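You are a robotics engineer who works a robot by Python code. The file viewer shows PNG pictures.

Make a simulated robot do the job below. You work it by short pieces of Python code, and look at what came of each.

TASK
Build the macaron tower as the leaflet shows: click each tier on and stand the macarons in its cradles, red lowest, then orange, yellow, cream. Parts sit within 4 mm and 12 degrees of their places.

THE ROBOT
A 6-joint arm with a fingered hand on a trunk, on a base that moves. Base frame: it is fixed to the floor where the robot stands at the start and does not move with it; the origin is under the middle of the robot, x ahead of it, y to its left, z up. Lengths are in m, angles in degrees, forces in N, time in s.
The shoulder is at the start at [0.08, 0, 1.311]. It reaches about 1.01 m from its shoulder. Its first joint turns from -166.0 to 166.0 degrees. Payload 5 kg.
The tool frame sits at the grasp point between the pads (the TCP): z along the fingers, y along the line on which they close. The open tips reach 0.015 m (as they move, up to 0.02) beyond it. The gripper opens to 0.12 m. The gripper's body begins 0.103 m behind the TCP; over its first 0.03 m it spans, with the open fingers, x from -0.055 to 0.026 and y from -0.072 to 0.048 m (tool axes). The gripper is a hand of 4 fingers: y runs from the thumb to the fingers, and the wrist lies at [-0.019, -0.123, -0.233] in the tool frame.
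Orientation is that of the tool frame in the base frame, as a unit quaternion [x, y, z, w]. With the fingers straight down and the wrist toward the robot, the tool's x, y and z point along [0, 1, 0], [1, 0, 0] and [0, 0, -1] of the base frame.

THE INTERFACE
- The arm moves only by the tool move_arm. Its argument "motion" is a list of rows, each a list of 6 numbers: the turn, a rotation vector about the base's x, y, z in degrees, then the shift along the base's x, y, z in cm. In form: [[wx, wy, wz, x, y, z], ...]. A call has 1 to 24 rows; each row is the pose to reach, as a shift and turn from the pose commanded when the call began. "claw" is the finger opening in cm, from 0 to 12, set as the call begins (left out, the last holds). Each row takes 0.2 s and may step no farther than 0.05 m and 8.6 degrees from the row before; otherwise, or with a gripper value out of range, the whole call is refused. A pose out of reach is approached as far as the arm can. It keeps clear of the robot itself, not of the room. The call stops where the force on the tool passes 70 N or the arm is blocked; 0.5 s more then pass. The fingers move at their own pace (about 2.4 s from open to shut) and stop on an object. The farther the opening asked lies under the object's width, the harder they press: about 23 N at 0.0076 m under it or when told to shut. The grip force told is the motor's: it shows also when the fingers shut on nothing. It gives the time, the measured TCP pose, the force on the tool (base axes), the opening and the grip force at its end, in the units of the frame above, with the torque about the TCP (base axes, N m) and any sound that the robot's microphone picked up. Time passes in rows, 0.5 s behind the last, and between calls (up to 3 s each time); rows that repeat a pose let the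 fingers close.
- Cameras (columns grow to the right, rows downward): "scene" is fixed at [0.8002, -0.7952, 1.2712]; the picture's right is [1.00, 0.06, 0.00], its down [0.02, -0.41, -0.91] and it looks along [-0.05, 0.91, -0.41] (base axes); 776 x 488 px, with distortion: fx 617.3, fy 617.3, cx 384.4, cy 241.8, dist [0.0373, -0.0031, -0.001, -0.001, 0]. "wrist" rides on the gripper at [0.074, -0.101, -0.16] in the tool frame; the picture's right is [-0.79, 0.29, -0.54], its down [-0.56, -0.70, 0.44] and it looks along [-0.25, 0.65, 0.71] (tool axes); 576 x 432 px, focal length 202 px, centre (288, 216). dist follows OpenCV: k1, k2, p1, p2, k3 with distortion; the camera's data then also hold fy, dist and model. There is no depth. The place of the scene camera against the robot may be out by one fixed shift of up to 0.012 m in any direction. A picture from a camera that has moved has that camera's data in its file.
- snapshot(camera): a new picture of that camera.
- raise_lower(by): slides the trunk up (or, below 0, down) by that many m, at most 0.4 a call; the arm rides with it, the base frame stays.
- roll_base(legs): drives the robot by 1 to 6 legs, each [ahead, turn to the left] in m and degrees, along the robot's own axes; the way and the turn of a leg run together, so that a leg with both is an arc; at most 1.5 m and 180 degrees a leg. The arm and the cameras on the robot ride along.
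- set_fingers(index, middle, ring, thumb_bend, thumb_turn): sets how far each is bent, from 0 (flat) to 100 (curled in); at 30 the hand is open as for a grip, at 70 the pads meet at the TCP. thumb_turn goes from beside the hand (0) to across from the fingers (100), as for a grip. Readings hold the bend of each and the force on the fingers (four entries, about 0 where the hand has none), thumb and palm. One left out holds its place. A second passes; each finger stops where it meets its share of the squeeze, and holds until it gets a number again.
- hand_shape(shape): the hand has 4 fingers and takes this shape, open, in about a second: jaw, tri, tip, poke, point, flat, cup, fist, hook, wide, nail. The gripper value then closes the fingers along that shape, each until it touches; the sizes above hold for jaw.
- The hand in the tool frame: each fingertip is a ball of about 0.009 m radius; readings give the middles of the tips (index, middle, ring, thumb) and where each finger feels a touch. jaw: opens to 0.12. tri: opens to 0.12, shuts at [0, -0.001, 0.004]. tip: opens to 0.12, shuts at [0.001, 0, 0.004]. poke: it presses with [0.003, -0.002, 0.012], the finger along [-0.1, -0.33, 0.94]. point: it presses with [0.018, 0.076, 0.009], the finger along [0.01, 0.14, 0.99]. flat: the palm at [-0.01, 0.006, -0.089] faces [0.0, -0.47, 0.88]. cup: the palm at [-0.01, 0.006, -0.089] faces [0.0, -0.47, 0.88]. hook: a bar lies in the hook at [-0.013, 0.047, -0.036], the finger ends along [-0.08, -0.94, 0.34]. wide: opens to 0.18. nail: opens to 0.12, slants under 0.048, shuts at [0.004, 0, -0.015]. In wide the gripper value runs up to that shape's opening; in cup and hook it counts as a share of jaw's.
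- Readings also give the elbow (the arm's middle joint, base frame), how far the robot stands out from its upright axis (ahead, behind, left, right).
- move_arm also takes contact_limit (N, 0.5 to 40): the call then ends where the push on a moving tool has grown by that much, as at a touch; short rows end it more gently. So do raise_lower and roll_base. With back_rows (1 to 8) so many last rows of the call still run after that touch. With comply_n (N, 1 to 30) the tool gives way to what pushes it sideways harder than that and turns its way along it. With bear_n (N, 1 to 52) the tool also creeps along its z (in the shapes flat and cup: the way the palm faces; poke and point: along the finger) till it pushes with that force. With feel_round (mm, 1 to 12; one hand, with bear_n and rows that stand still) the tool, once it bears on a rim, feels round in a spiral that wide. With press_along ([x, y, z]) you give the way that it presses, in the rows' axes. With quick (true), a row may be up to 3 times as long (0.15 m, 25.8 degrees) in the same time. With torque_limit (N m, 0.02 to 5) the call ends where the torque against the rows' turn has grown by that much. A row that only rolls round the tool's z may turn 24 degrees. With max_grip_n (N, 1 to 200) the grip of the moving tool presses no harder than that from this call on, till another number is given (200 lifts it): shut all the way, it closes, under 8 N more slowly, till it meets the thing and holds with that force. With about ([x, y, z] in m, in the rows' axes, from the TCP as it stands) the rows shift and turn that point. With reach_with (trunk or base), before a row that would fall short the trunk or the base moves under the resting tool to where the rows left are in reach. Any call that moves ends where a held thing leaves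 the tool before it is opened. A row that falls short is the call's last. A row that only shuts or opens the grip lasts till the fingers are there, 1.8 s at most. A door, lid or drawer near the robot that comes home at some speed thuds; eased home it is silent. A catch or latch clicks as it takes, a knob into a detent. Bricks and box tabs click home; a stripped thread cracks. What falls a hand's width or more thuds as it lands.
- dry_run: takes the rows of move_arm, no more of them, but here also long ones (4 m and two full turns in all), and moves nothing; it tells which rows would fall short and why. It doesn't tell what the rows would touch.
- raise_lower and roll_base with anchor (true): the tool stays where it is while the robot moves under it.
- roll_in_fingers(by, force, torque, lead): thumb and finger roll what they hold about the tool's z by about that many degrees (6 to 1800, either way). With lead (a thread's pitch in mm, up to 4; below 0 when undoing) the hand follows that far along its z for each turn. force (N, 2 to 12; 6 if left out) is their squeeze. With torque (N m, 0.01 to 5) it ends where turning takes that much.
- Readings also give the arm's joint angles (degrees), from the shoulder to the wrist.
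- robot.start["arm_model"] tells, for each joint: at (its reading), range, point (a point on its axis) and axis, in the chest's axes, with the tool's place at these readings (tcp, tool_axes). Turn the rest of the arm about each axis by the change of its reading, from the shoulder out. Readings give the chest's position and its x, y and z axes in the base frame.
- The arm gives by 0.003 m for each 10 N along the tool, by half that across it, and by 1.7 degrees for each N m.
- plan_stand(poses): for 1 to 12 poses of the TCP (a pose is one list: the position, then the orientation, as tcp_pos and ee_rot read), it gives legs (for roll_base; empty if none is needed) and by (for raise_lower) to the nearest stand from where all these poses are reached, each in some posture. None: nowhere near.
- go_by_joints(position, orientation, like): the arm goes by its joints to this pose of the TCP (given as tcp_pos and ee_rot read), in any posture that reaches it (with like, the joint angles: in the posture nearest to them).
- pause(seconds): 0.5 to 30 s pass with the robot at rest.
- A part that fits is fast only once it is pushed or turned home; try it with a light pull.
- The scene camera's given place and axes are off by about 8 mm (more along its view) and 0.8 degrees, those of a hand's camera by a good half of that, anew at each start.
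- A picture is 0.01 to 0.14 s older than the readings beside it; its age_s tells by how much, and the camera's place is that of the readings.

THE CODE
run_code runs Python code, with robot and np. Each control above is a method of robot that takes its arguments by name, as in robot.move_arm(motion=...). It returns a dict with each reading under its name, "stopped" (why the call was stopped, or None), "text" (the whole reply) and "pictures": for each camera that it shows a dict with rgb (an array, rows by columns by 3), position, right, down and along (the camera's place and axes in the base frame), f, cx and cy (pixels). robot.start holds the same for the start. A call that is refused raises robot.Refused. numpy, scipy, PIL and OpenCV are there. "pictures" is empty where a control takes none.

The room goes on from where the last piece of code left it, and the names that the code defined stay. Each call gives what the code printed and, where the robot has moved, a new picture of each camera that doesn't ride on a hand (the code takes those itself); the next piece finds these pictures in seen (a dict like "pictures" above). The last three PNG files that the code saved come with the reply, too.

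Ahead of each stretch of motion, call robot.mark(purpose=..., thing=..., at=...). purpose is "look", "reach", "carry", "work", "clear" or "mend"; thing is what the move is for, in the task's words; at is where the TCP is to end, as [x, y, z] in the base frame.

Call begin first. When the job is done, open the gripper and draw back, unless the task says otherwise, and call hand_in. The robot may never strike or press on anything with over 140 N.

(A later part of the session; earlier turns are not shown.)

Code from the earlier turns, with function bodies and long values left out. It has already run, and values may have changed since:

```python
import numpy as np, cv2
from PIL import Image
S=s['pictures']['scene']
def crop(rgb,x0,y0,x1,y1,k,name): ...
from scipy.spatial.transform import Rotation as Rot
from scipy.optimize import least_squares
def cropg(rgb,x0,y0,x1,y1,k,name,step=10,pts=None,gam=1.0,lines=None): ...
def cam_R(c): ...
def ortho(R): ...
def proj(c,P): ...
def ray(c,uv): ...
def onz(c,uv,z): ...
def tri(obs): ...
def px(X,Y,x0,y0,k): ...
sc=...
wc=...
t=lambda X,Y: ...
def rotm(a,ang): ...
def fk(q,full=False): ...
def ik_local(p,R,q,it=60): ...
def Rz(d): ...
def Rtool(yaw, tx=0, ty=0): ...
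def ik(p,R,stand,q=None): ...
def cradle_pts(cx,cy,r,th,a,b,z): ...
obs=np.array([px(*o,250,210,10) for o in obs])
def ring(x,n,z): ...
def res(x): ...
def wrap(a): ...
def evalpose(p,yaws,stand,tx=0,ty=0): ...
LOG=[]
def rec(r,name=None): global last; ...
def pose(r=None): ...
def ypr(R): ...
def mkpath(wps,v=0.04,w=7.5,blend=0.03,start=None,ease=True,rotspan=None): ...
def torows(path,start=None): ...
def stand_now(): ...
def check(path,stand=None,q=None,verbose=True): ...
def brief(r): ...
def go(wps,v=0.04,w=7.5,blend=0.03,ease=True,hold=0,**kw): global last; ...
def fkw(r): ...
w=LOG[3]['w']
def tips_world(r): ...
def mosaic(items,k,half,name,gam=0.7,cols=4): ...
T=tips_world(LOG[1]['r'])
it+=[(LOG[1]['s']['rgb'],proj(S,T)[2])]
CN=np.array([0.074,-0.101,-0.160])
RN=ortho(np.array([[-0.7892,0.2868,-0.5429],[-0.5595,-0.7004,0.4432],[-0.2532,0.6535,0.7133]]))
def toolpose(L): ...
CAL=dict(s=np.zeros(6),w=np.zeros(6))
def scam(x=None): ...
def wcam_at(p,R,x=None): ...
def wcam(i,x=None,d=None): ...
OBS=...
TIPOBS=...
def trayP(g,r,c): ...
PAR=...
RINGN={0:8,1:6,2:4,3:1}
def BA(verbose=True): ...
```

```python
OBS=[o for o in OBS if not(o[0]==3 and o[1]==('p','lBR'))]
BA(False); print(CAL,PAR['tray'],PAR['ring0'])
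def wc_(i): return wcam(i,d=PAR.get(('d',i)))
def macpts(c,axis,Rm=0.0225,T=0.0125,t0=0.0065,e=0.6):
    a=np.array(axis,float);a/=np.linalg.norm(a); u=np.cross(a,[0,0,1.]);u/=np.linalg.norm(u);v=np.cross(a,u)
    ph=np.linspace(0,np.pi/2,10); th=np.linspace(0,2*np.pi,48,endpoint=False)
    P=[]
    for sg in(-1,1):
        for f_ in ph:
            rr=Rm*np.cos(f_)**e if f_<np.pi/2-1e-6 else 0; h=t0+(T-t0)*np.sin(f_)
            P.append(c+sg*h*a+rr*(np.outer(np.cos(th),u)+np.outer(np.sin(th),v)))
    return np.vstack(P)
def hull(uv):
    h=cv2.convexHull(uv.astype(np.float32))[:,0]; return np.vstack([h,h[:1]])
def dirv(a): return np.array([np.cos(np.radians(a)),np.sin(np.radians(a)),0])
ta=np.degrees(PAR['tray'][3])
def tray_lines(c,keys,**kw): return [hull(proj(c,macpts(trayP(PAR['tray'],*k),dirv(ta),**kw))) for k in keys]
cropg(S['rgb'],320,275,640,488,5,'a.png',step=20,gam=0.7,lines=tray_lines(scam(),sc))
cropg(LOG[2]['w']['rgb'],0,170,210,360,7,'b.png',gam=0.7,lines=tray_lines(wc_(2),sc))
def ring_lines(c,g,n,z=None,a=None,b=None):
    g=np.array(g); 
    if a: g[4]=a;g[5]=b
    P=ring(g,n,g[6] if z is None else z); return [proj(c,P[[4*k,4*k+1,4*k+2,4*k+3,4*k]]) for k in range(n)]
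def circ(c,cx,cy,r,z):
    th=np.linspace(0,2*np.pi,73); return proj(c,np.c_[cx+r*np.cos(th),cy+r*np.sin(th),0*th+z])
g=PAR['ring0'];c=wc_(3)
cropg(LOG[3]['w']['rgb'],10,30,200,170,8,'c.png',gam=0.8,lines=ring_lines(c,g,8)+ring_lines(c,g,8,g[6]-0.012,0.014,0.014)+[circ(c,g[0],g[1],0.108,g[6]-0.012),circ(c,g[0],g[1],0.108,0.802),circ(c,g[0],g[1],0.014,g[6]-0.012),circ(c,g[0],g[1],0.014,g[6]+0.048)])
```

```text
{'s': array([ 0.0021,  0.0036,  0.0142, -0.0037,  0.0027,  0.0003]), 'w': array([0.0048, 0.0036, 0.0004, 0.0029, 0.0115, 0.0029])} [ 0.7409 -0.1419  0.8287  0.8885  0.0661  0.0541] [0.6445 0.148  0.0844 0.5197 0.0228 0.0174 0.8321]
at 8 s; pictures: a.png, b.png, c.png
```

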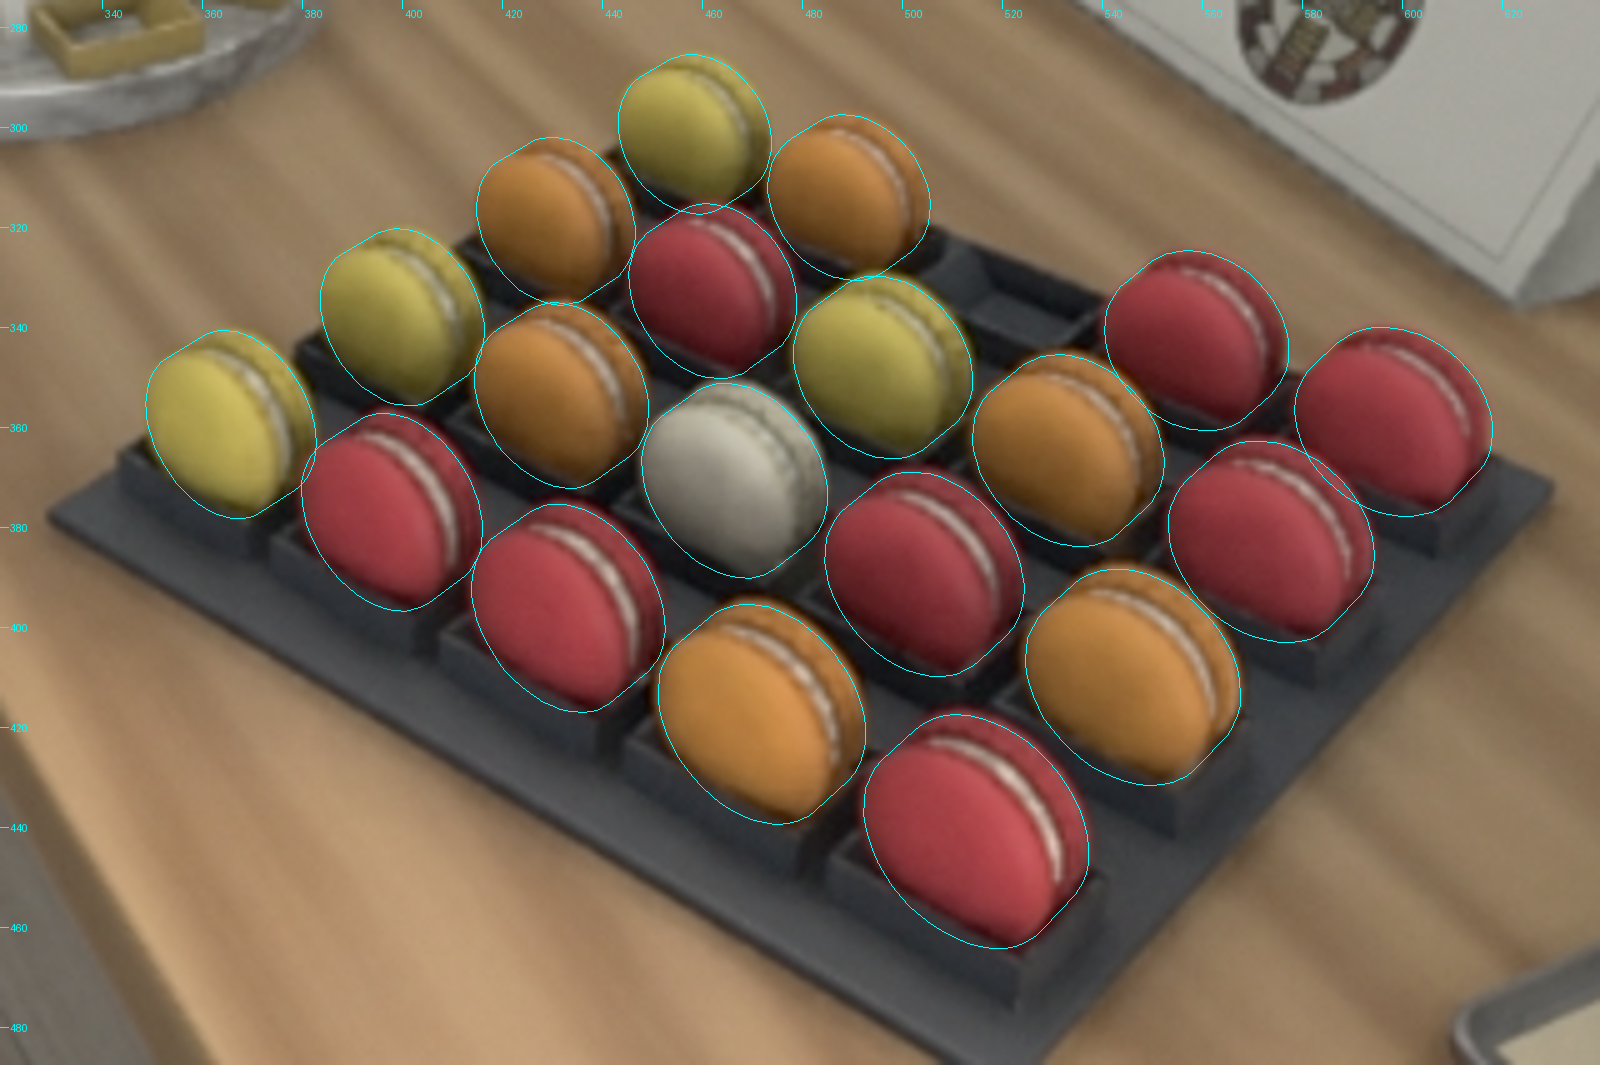

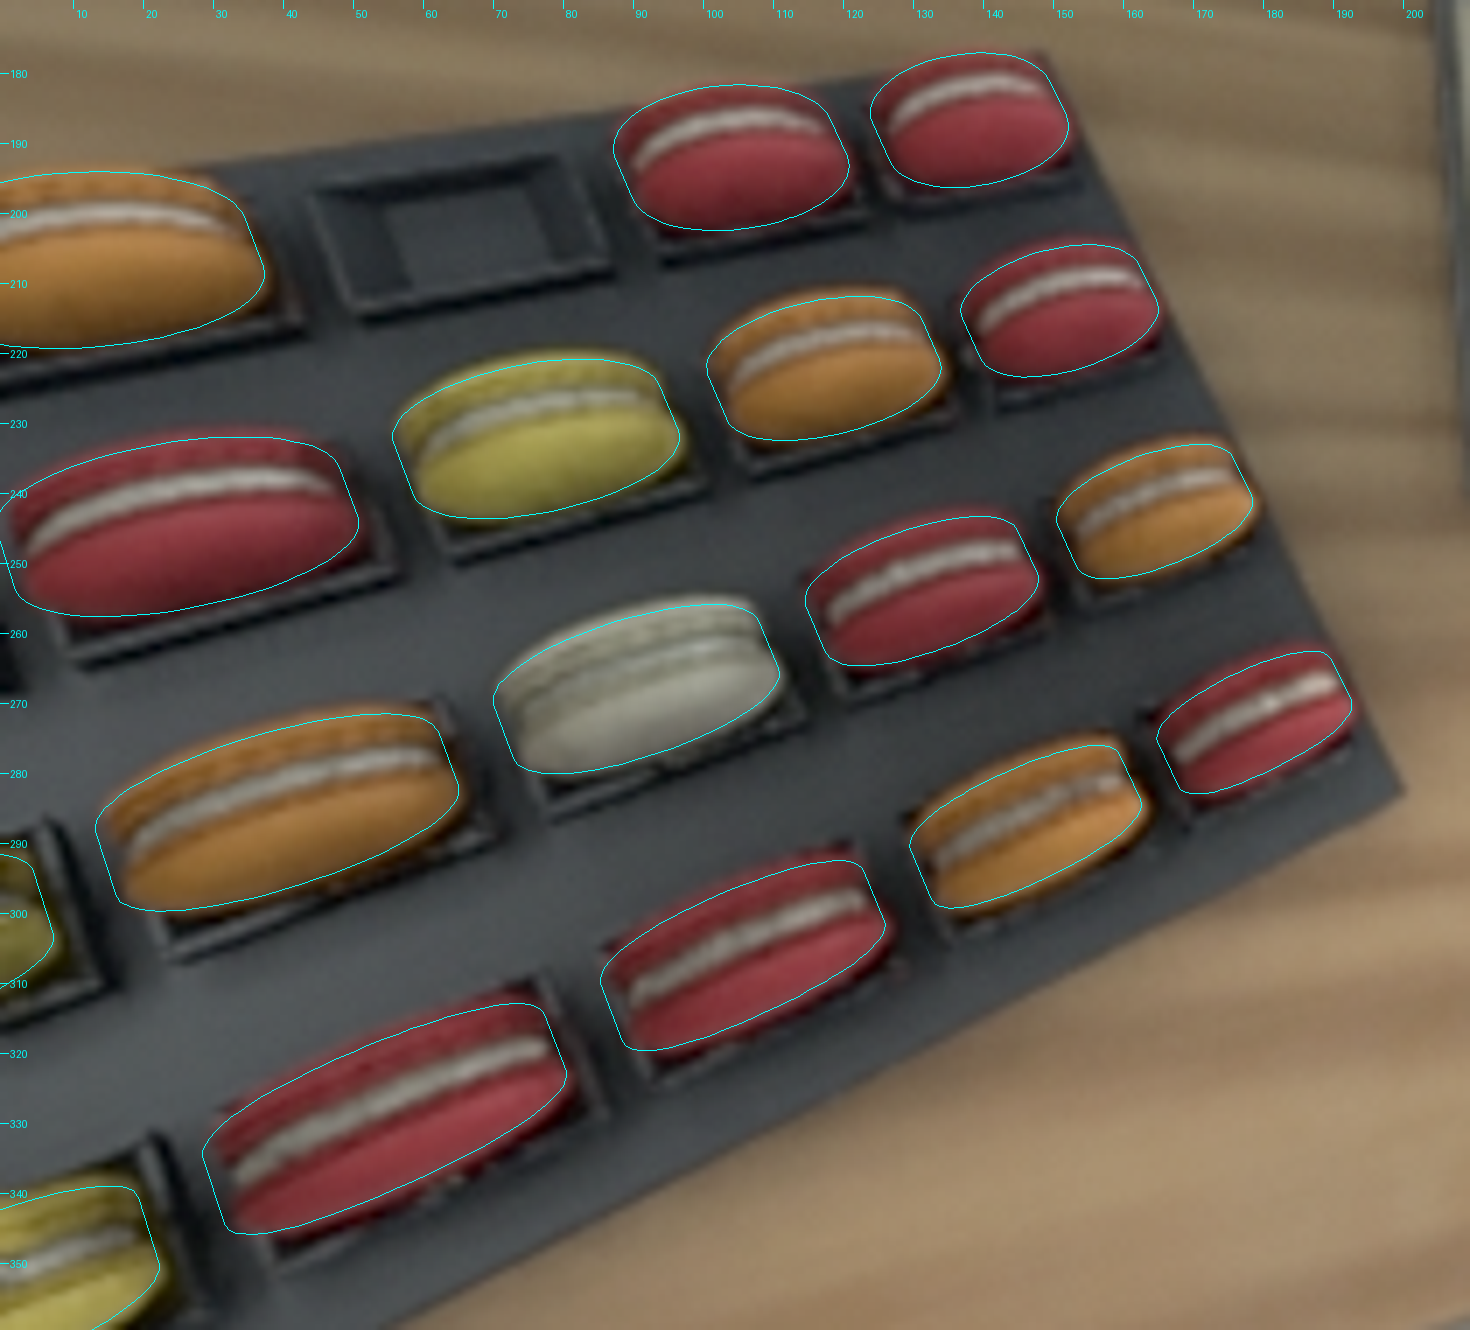

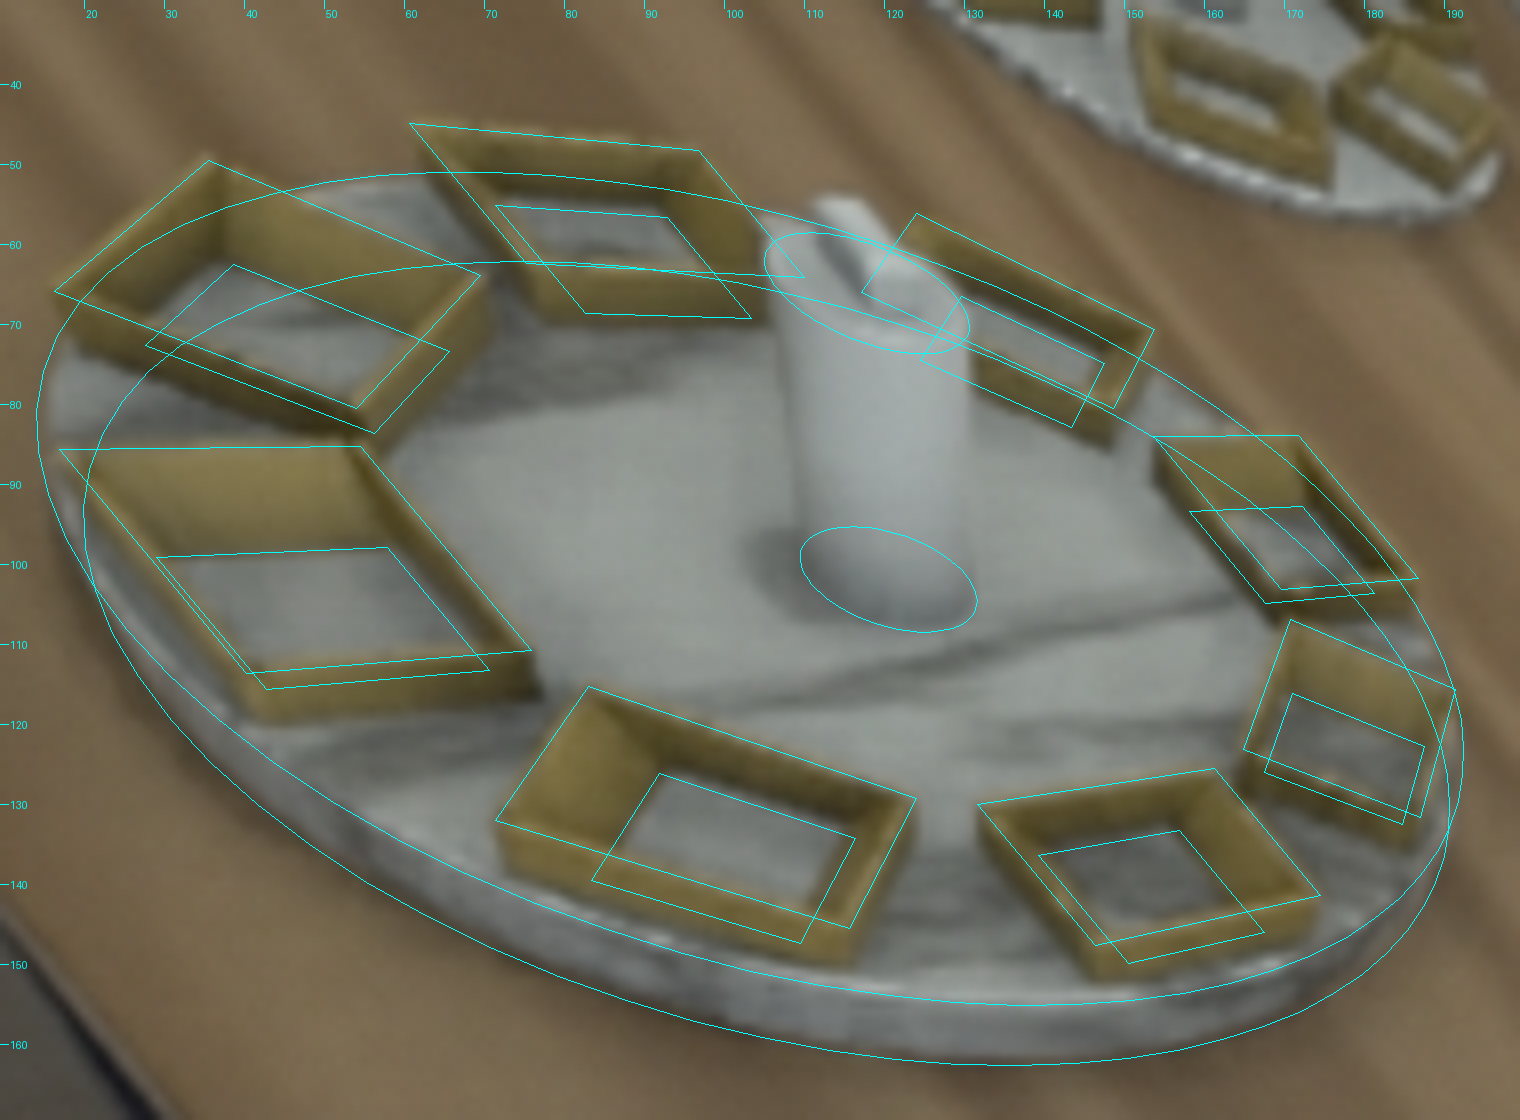

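```python
def cradle(g,k,n):
    a=np.degrees(g[3])+360/n*k; return np.array([g[0],g[1],0])+g[2]*dirv(a),a
st=stand_now(); print(st)
for k in range(8):
    c,a=cradle(PAR['ring0'],k,8)
    for z in (0.85,0.93):
        print(k,z,[(ty,[(o[0].item(),o[1]) for o in evalpose(c+[0,0,z],[y for y in (wrap(a),wrap(a+180)) if -70<y<130],st,0,ty)]) for ty in (0,-10,-20)])
for k in sc: print(k,[(ty,[evalpose(np.r_[trayP(PAR['tray'],*k)[:2],z],[ta],st,0,ty)[0][0].item() for z in (0.835,0.92)]) for ty in (0,-10,-20)])
m=trayP(PAR['tray'],0,1)
robot.mark(purpose='reach',thing='red macaron',at=[float(m[0]),float(m[1]),0.836])
r=go([(np.r_[m[:2],0.872],Rtool(ta))],v=0.03)
s,w=rec(r,'pre1'); i=len(LOG)-1
c=wcam(i); T=tips_world(r)
cropg(w['rgb'],200,170,380,350,7,'a.png',gam=0.7,lines=tray_lines(c,sc),pts=proj(c,T))
cropg(s['rgb'],330,230,480,410,7,'b.png',gam=0.7,lines=tray_lines(scam(),sc),pts=proj(scam(),T))
cropg(w['rgb'],0,0,576,432,2,'c.png',gam=0.8,lines=ring_lines(c,PAR['ring0'],8),step=50)
```

```text
(0.2569, -0.0119, np.float64(-5.601128320174815), 1.429)
0 0.85 [(0, [(31.3, 30)]), (-10, [(31.2, 30)]), (-20, [(32.9, 30)])]
0 0.93 [(0, [(20.7, 30)]), (-10, [(20.6, 30)]), (-20, [(22.1, 30)])]
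1 0.85 [(0, [(31.3, 75)]), (-10, [(30.8, 75)]), (-20, [(28.3, 75)])]
1 0.93 [(0, [(19.1, 75)]), (-10, [(20.1, 75)]), (-20, [(17.1, 75)])]
2 0.85 [(0, [(7.4, 120), (-4.9, -60)]), (-10, [(14.7, 120), (-9.1, -60)]), (-20, [(23.2, 120), (-12.7, -60)])]
2 0.93 [(0, [(-2.0, 120), (-13.2, -60)]), (-10, [(3.9, 120), (-18.0, -60)]), (-20, [(12.3, 120), (-21.9, -60)])]
3 0.85 [(0, [(20.3, -15)]), (-10, [(10.5, -15)]), (-20, [(2.9, -15)])]
3 0.93 [(0, [(8.3, -15)]), (-10, [(-0.3, -15)]), (-20, [(-5.1, -15)])]
4 0.85 [(0, [(14.3, 30)]), (-10, [(14.2, 30)]), (-20, [(16.0, 30)])]
4 0.93 [(0, [(1.7, 30)]), (-10, [(1.5, 30)]), (-20, [(3.4, 30)])]
5 0.85 [(0, [(16.4, 75)]), (-10, [(22.1, 75)]), (-20, [(19.4, 75)])]
5 0.93 [(0, [(4.9, 75)]), (-10, [(10.6, 75)]), (-20, [(7.3, 75)])]
6 0.85 [(0, [(8.2, -60), (-3.7, 120)]), (-10, [(1.0, -60), (-0.2, 120)]), (-20, [(-3.4, -60), (5.3, 120)])]
6 0.93 [(0, [(-1.7, -60), (-11.6, 120)]), (-10, [(-6.6, -60), (-7.4, 120)]), (-20, [(-10.7, -60), (-3.1, 120)])]
7 0.85 [(0, [(30.9, -15)]), (-10, [(26.7, -15)]), (-20, [(20.3, -15)])]
7 0.93 [(0, [(20.2, -15)]), (-10, [(15.1, -15)]), (-20, [(10.1, -15)])]
(0, 0) [(0, [17.4, 6.4]), (-10, [24.9, 13.3]), (-20, [34.1, 22.0])]
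(0, 1) [(0, [18.8, 8.0]), (-10, [25.5, 14.3]), (-20, [33.9, 22.3])]
(0, 2) [(0, [21.3, 10.6]), (-10, [27.2, 16.3]), (-20, [34.8, 23.6])]
(0, 3) [(0, [25.4, 14.4]), (-10, [30.1, 19.3]), (-20, [36.8, 25.8])]
(0, 4) [(0, [32.3, 19.7]), (-10, [34.7, 23.4]), (-20, [40.1, 29.0])]
(1, 0) [(0, [22.8, 11.6]), (-10, [30.4, 18.5]), (-20, [39.1, 27.2])]
(1, 1) [(0, [23.9, 12.9]), (-10, [30.7, 19.2]), (-20, [39.2, 27.2])]
(1, 2) [(0, [26.1, 15.3]), (-10, [32.1, 20.9]), (-20, [39.8, 28.2])]
(1, 3) [(0, [30.1, 18.8]), (-10, [34.8, 23.7]), (-20, [41.6, 30.2])]
(1, 4) [(0, [36.7, 24.2]), (-10, [39.4, 27.8]), (-20, [44.8, 33.4])]
(2, 0) [(0, [28.1, 16.7]), (-10, [35.5, 23.2]), (-20, [42.8, 31.3])]
(2, 1) [(0, [29.1, 17.9]), (-10, [35.7, 23.9]), (-20, [44.0, 31.6])]
(2, 2) [(0, [31.3, 20.2]), (-10, [37.1, 25.6]), (-20, [44.7, 32.7])]
(2, 3) [(0, [35.5, 23.9]), (-10, [39.9, 28.4]), (-20, [46.5, 34.8])]
(2, 4) [(0, [26.8, 29.6]), (-10, [44.9, 32.7]), (-20, [50.0, 38.1])]
(3, 0) [(0, [33.3, 21.7]), (-10, [40.0, 27.7]), (-20, [48.3, 35.2])]
(3, 1) [(0, [34.4, 23.1]), (-10, [40.6, 28.6]), (-20, [48.4, 35.7])]
(3, 3) [(0, [42.1, 29.6]), (-10, [45.6, 33.6]), (-20, [51.7, 39.6])]
(3, 4) [(0, [-1.1, 36.5]), (-10, [38.7, 38.4]), (-20, [52.8, 43.2])]
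t=9.0 stop None p [ 0.7836 -0.1752  0.8729] ypr [50.6 -0.1 -0.2] F [-0.4, 0.6, -0.3] w 0.0449 gf 0.1 chest z 1.429
   > joints allow a turn about the tool's z of: [160.0, -30.0]
at 9 s; pictures: scene, a.png, b.png, c.png
```

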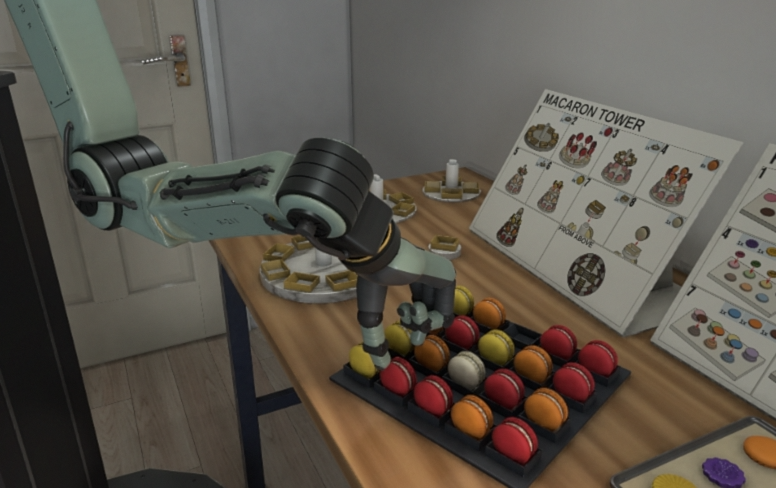

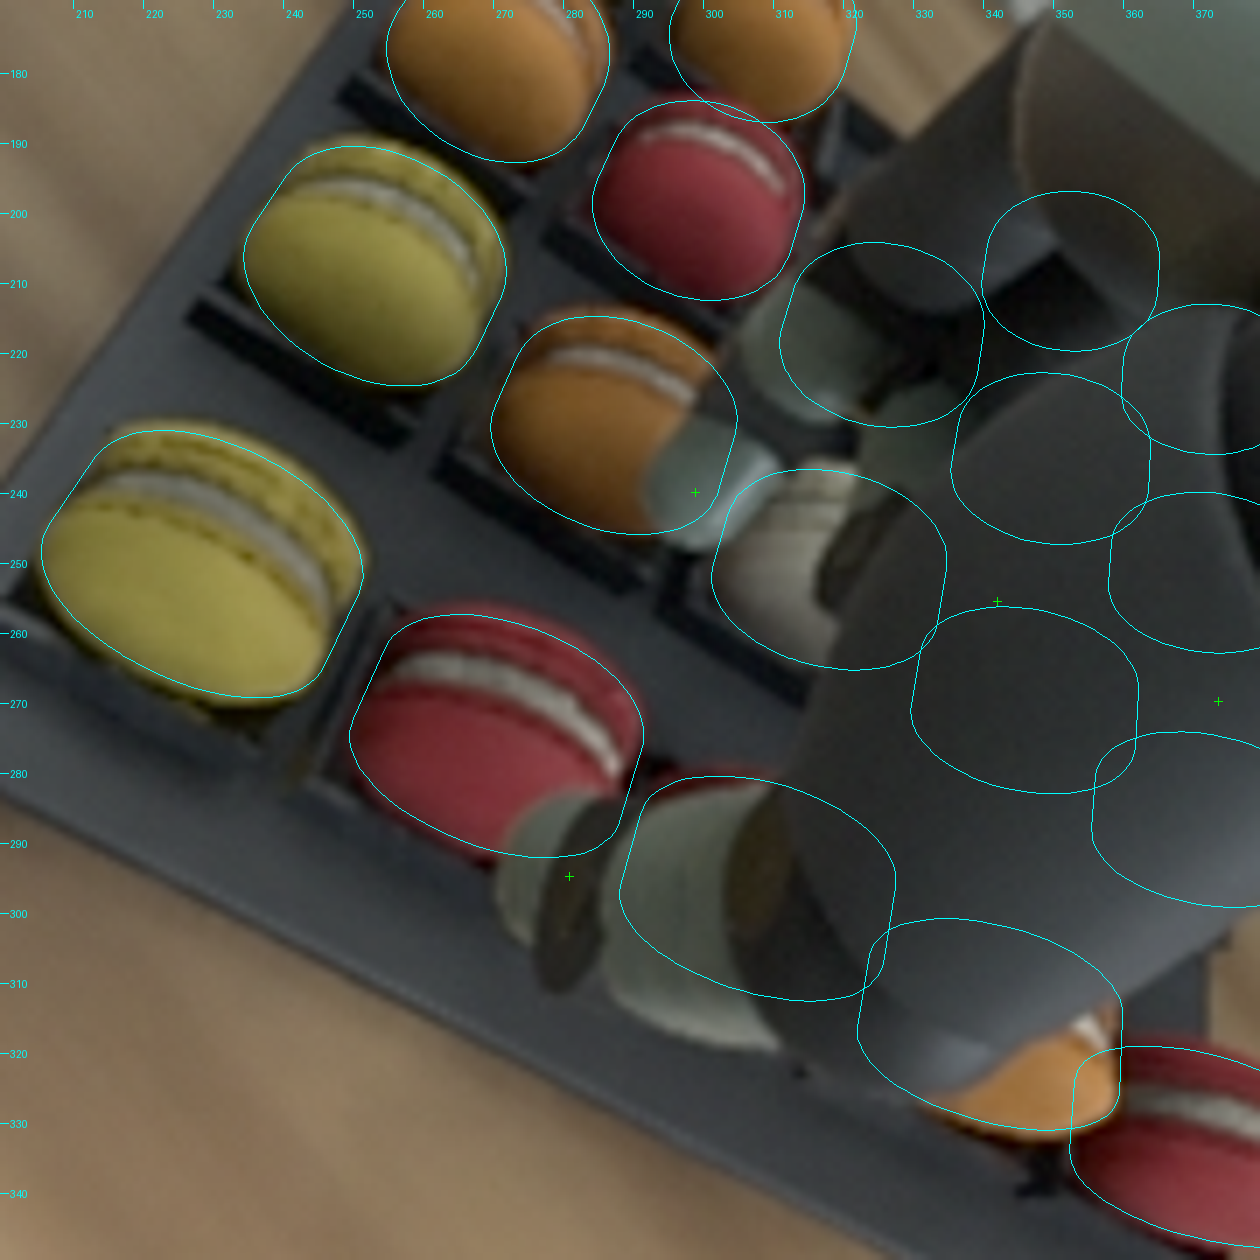

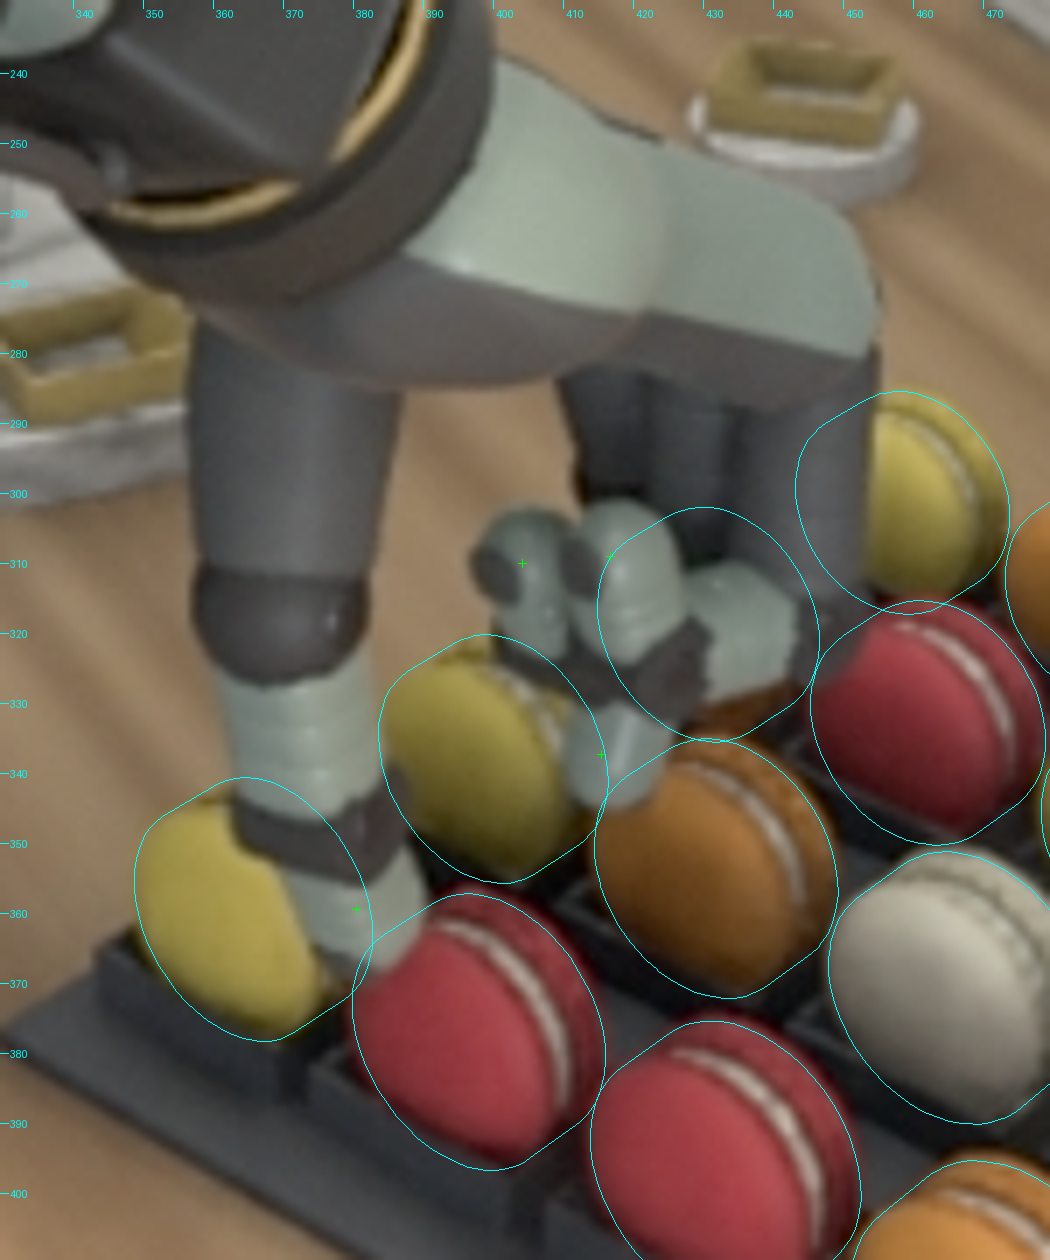

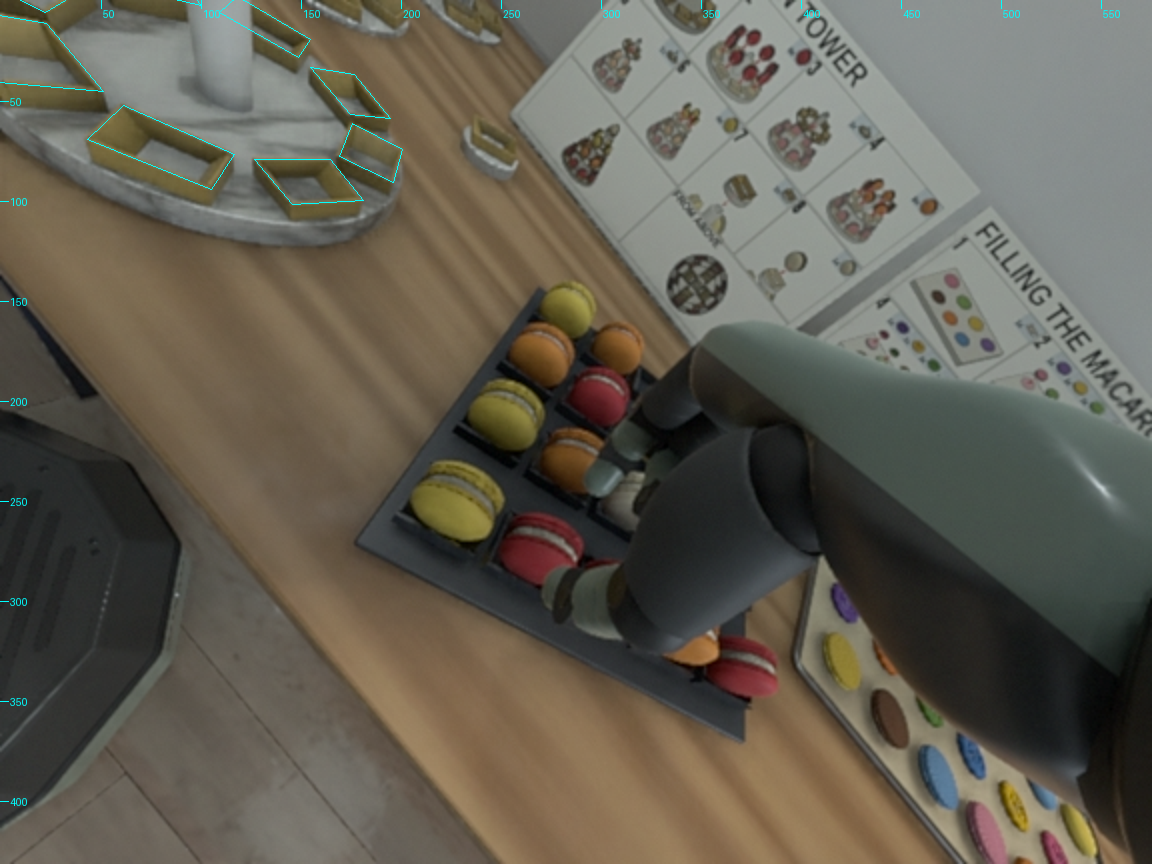

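```python
m=trayP(PAR['tray'],0,1)
r=go([(np.r_[m[:2],0.8355],Rtool(ta))],v=0.02,ease=False,contact_limit=4)
s,w=rec(r,'down1')
if r['stopped'] is None:
    r=robot.move_arm(motion=[[0]*6],claw=0,max_grip_n=4); last=r; print(r['text'])
    s,w=rec(r,'grip1')
i=len(LOG)-1; c=wcam(i); T=tips_world(r)
cropg(w['rgb'],220,190,360,330,8,'a.png',gam=0.7,lines=tray_lines(c,[(0,0),(0,1),(1,1)],T=0.0138),pts=proj(c,T))
cropg(s['rgb'],330,260,480,420,7,'b.png',gam=0.7,lines=tray_lines(scam(),[(0,1)],T=0.0138),pts=proj(scam(),T))
```

```text
t=11.4 stop None p [ 0.7851 -0.1764  0.8338] ypr [51.1 -0.1 -0.3] F [-0.2, 0.1, -0.4] w 0.0449 gf 0.0 chest z 1.429
   > joints allow a turn about the tool's z of: [170.0, -40.0]
time_s: 13.1
tcp_pos: [0.7851, -0.1764, 0.834]
ee_rot: [0.333, 0.943, 0.0, 0.003]
force: [0.0, 0.2, 0.0]
mean force: [0.11, -0.08, 0.21]
torque: [0.03, -0.01, 0.03]
gripper_width: 0.0237
gripper_force: 4.3
shape: tip
bend: [61.0, 95.0, 98.0, 62.0, 100.0]
finger forces: [3.9, 0.0, 0.0, 0.0, 3.7, 0.0]
fingertips: [[0.0002, 0.0209, 0.0046], [-0.0111, -0.0051, -0.0601], [-0.0328, -0.0077, -0.0697], [-0.0003, -0.0221, 0.004]]
touch: [[0.001, 0.0134, 0.0053], -, -, [0.0, -0.0138, 0.0044]]
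joint angles: [28.8, 12.4, 0.0, 88.5, 37.2, -95.9, -80.0]
elbow: [0.4427, -0.0885, 1.0417]
joints allow a turn about the tool's z of: [170.0, -40.0]
trunk travel left (down, up): [-0.71, 0.13]
robot x, y, heading: [0.2527, -0.0103, -5.6]
stands out: [0.61, 0.296, 0.338, 0.338]
chest position: [0.2567, -0.0119, 1.429]
chest axes: [[0.9952, -0.0976, 0.0], [0.0976, 0.9952, 0.0001], [0.0, -0.0001, 1.0]]
at 13 s; pictures: scene, a.png, b.png
```

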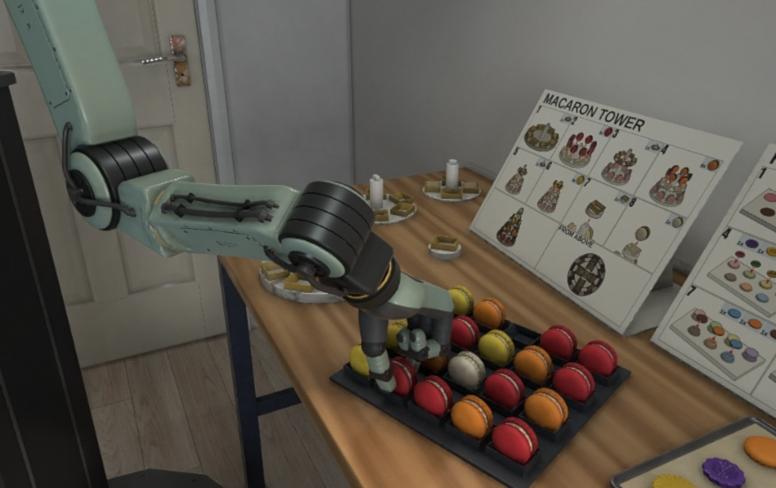

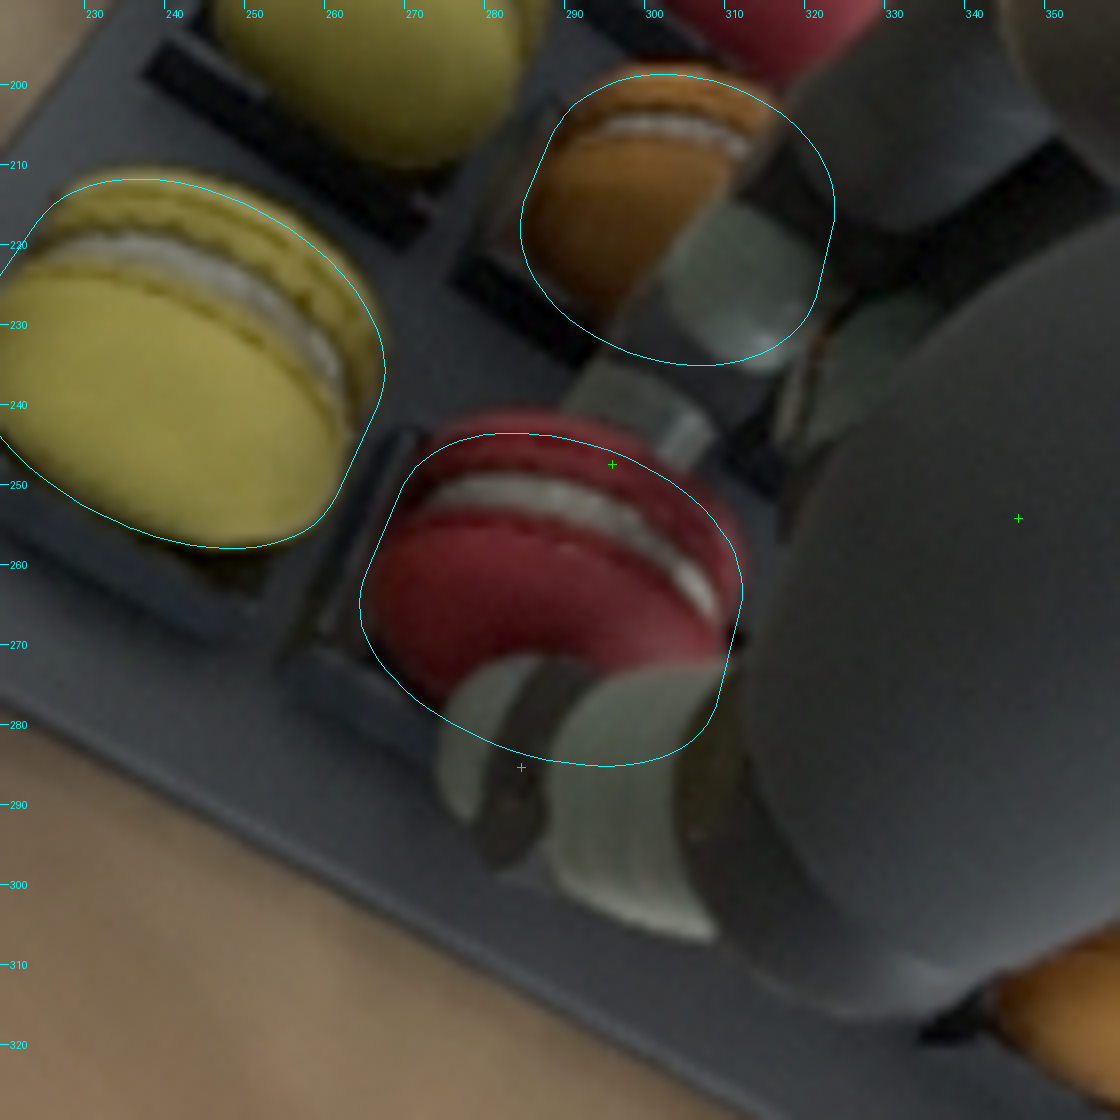

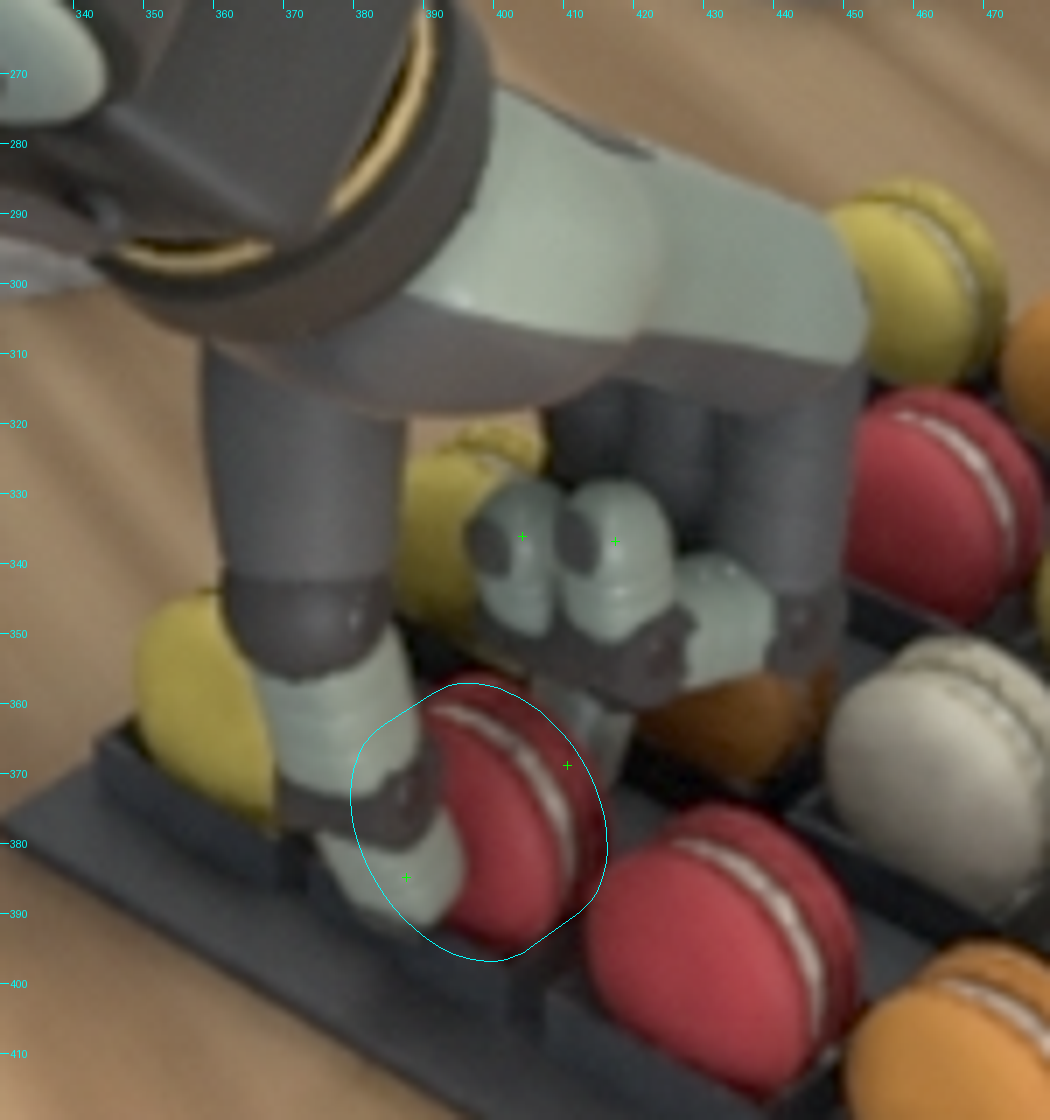

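```python
for L in LOG:
    p,R=pose(L['r']); w=L['w']; pf,Rf=fkw(L['r']); Rc=ortho(cam_R(w)).T@RN; pc=w['position']-Rc@CN
    print(L['name'].ljust(7),'tcp',p,'cam',pc,'fk',pf,'| cam-fk',np.round((pc-pf)*1e3,1),'tcp-fk',np.round((p-pf)*1e3,1),np.round(ypr(R),2),np.round(ypr(Rc),2),np.round(ypr(Rf),2))
print(trayP(PAR['tray'],0,1),ta)
```

```text
start   tcp [ 0.6532 -0.2893  1.1091] cam [ 0.6542 -0.2883  1.1082] fk [ 0.654  -0.2884  1.108 ] | cam-fk [0.2 0.1 0.2] tcp-fk [-0.8 -0.9  1.1] [-0.  0.  0.] [0. 0. 0.] [-0.02  0.04 -0.  ]
tip     tcp [ 0.6531 -0.2894  1.1092] cam [ 0.654  -0.2884  1.1083] fk [ 0.6539 -0.2884  1.1081] | cam-fk [ 0.1 -0.   0.3] tcp-fk [-0.8 -1.   1.1] [-0.  0.  0.] [-0.03 -0.02 -0.01] [-0.02  0.04 -0.  ]
rolled  tcp [ 0.8821 -0.3648  1.1068] cam [ 0.8833 -0.3645  1.1069] fk [ 0.882  -0.3632  1.1073] | cam-fk [ 1.2 -1.4 -0.3] tcp-fk [ 0.1 -1.6 -0.5] [-5.59  0.25  0.07] [-5.54  0.27  0.07] [-5.61  0.16  0.02]
hover1  tcp [ 0.7814 -0.1858  0.9614] cam [ 0.7823 -0.1832  0.9618] fk [ 0.7803 -0.1841  0.961 ] | cam-fk [1.9 0.9 0.7] tcp-fk [ 1.1 -1.7  0.4] [50.59  0.25  0.03] [50.74  0.25  0.05] [50.66  0.23 -0.02]
pre1    tcp [ 0.7836 -0.1752  0.8729] cam [ 0.7849 -0.1752  0.8728] fk [ 0.7839 -0.1745  0.8715] | cam-fk [ 0.9 -0.7  1.2] tcp-fk [-0.3 -0.7  1.4] [50.63 -0.08 -0.22] [50.64 -0.02 -0.17] [50.58 -0.06 -0.18]
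down1   tcp [ 0.7851 -0.1764  0.8338] cam [ 0.7847 -0.1759  0.8336] fk [ 0.7837 -0.175   0.8333] | cam-fk [ 0.9 -0.8  0.3] tcp-fk [ 1.4 -1.4  0.5] [51.1  -0.11 -0.32] [51.14  0.01 -0.09] [51.18 -0.12 -0.17]
grip1   tcp [ 0.7851 -0.1764  0.834 ] cam [ 0.7847 -0.1759  0.8337] fk [ 0.7837 -0.175   0.8333] | cam-fk [ 1.  -0.8  0.4] tcp-fk [ 1.4 -1.4  0.7] [51.1  -0.11 -0.32] [51.13  0.   -0.1 ] [51.18 -0.12 -0.17]
[ 0.7829 -0.1761  0.8287] 50.90558918278036
at 13 s; pictures: none, as the robot has not moved
```

```python
OFFS=[]
def addoff(r,w=None):
    pf,_=fkw(r); OFFS.append((pf,np.array(r['tcp_pos'])-pf))
    if w is not None:
        Rc=ortho(cam_R(w)).T@RN; OFFS.append((pf,w['position']-Rc@CN-pf))
for L in LOG[2:]:
    if L['name']!='grip1': addoff(L['r'],L['w'])
def pose(r=None):
    r=r or last; pf,Rf=fkw(r); Rr=Rot.from_quat(r['ee_rot']).as_matrix()
    P=np.array([o[0] for o in OFFS]);D=np.array([o[1] for o in OFFS]); wt=0.15+np.exp(-np.sum((P-pf)**2,1)/0.15**2)
    return pf+wt@D/wt.sum(),Rot.from_matrix([Rf,Rr]).mean().as_matrix()
def toolpose(L):
    p,R=pose(L['r']); Rc=ortho(cam_R(L['w'])).T@RN
    if L['name'] in('start','tip'): p=(np.array(L['r']['tcp_pos'])+L['w']['position']-Rc@CN)/2
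    return p,Rot.from_matrix([R,R,Rc]).mean().as_matrix()
def rec(r=None,name=None):
    global last
    r=r or last; last=r
    s=robot.snapshot(camera='scene')['pictures']['scene']; w=robot.snapshot(camera='wrist')['pictures']['wrist']
    LOG.append(dict(s=s,w=w,r={k:v for k,v in r.items() if k not in('pictures','text')},name=name)); addoff(r,w); return s,w
def brief(r):
    p,R=pose(r); print('t=%.1f'%r['time_s'],'stop',r['stopped'],'p',p,'ypr',np.round(ypr(R),1),'F',r.get('mean force',r['force']),'w',r['gripper_width'],'ff',r['finger forces'],'cz',r['chest position'][2])
    known=('time_s','tcp_pos','ee_rot','force:','mean force','torque:','gripper_','shape','bend','finger forces','fingertips','joint angles','elbow','trunk travel','robot x','stands out','chest','at ','joints allow')
    for l in r['text'].split('\n'):
        if l.strip() and not l.startswith(known): print('   >',l)
def fl(v): return [round(float(x),4) for x in v]
p,R=pose(); HELD=R.T@(m-p); HELD[1]=-0.0004; print(HELD)
ZPL={0:0.820}
c,a=cradle(PAR['ring0'],7,8); Rp=Rtool(wrap(a)); goal=c+[0,0,ZPL[0]+0.0225]-Rp@HELD
robot.mark(purpose='carry',thing='red macaron',at=fl(goal))
r=go([(p+[0,0,0.075],R),(goal+[0,0,0.06],Rp),(goal+[0,0,0.02],Rp)],blend=[0.035,0.03])
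s,w=rec(r,'hov c7'); i=len(LOG)-1; cw=wcam(i); p,R=pose(); T=tips_world(r)
mp=macpts(p+R@HELD,R[:,1],T=0.0138)
cropg(w['rgb'],150,130,370,340,6,'a.png',gam=0.7,lines=ring_lines(cw,PAR['ring0'],8)+[hull(proj(cw,mp))],pts=proj(cw,T))
cropg(s['rgb'],250,170,420,310,8,'b.png',gam=0.7,lines=ring_lines(scam(),PAR['ring0'],8)+[hull(proj(scam(),mp))],pts=proj(scam(),T))
cropg(w['rgb'],0,0,576,432,2,'c.png',gam=0.8,step=50)
print(goal)
```

```text
[ 0.0013 -0.0004  0.0053]
t=16.2 stop None p [0.7256 0.1234 0.8679] ypr [-15.1   0.1   0.5] F [-0.8, -0.5, 0.5] w 0.0244 ff [3.5, 0.0, 0.0, 0.0, 3.6, 0.0] cz 1.429
   > touch: [[0.001, 0.0143, 0.0048], -, -, [-0.0008, -0.0137, 0.0044]]
[0.7259 0.1245 0.8478]
at 16 s; pictures: scene, a.png, b.png, c.png
```

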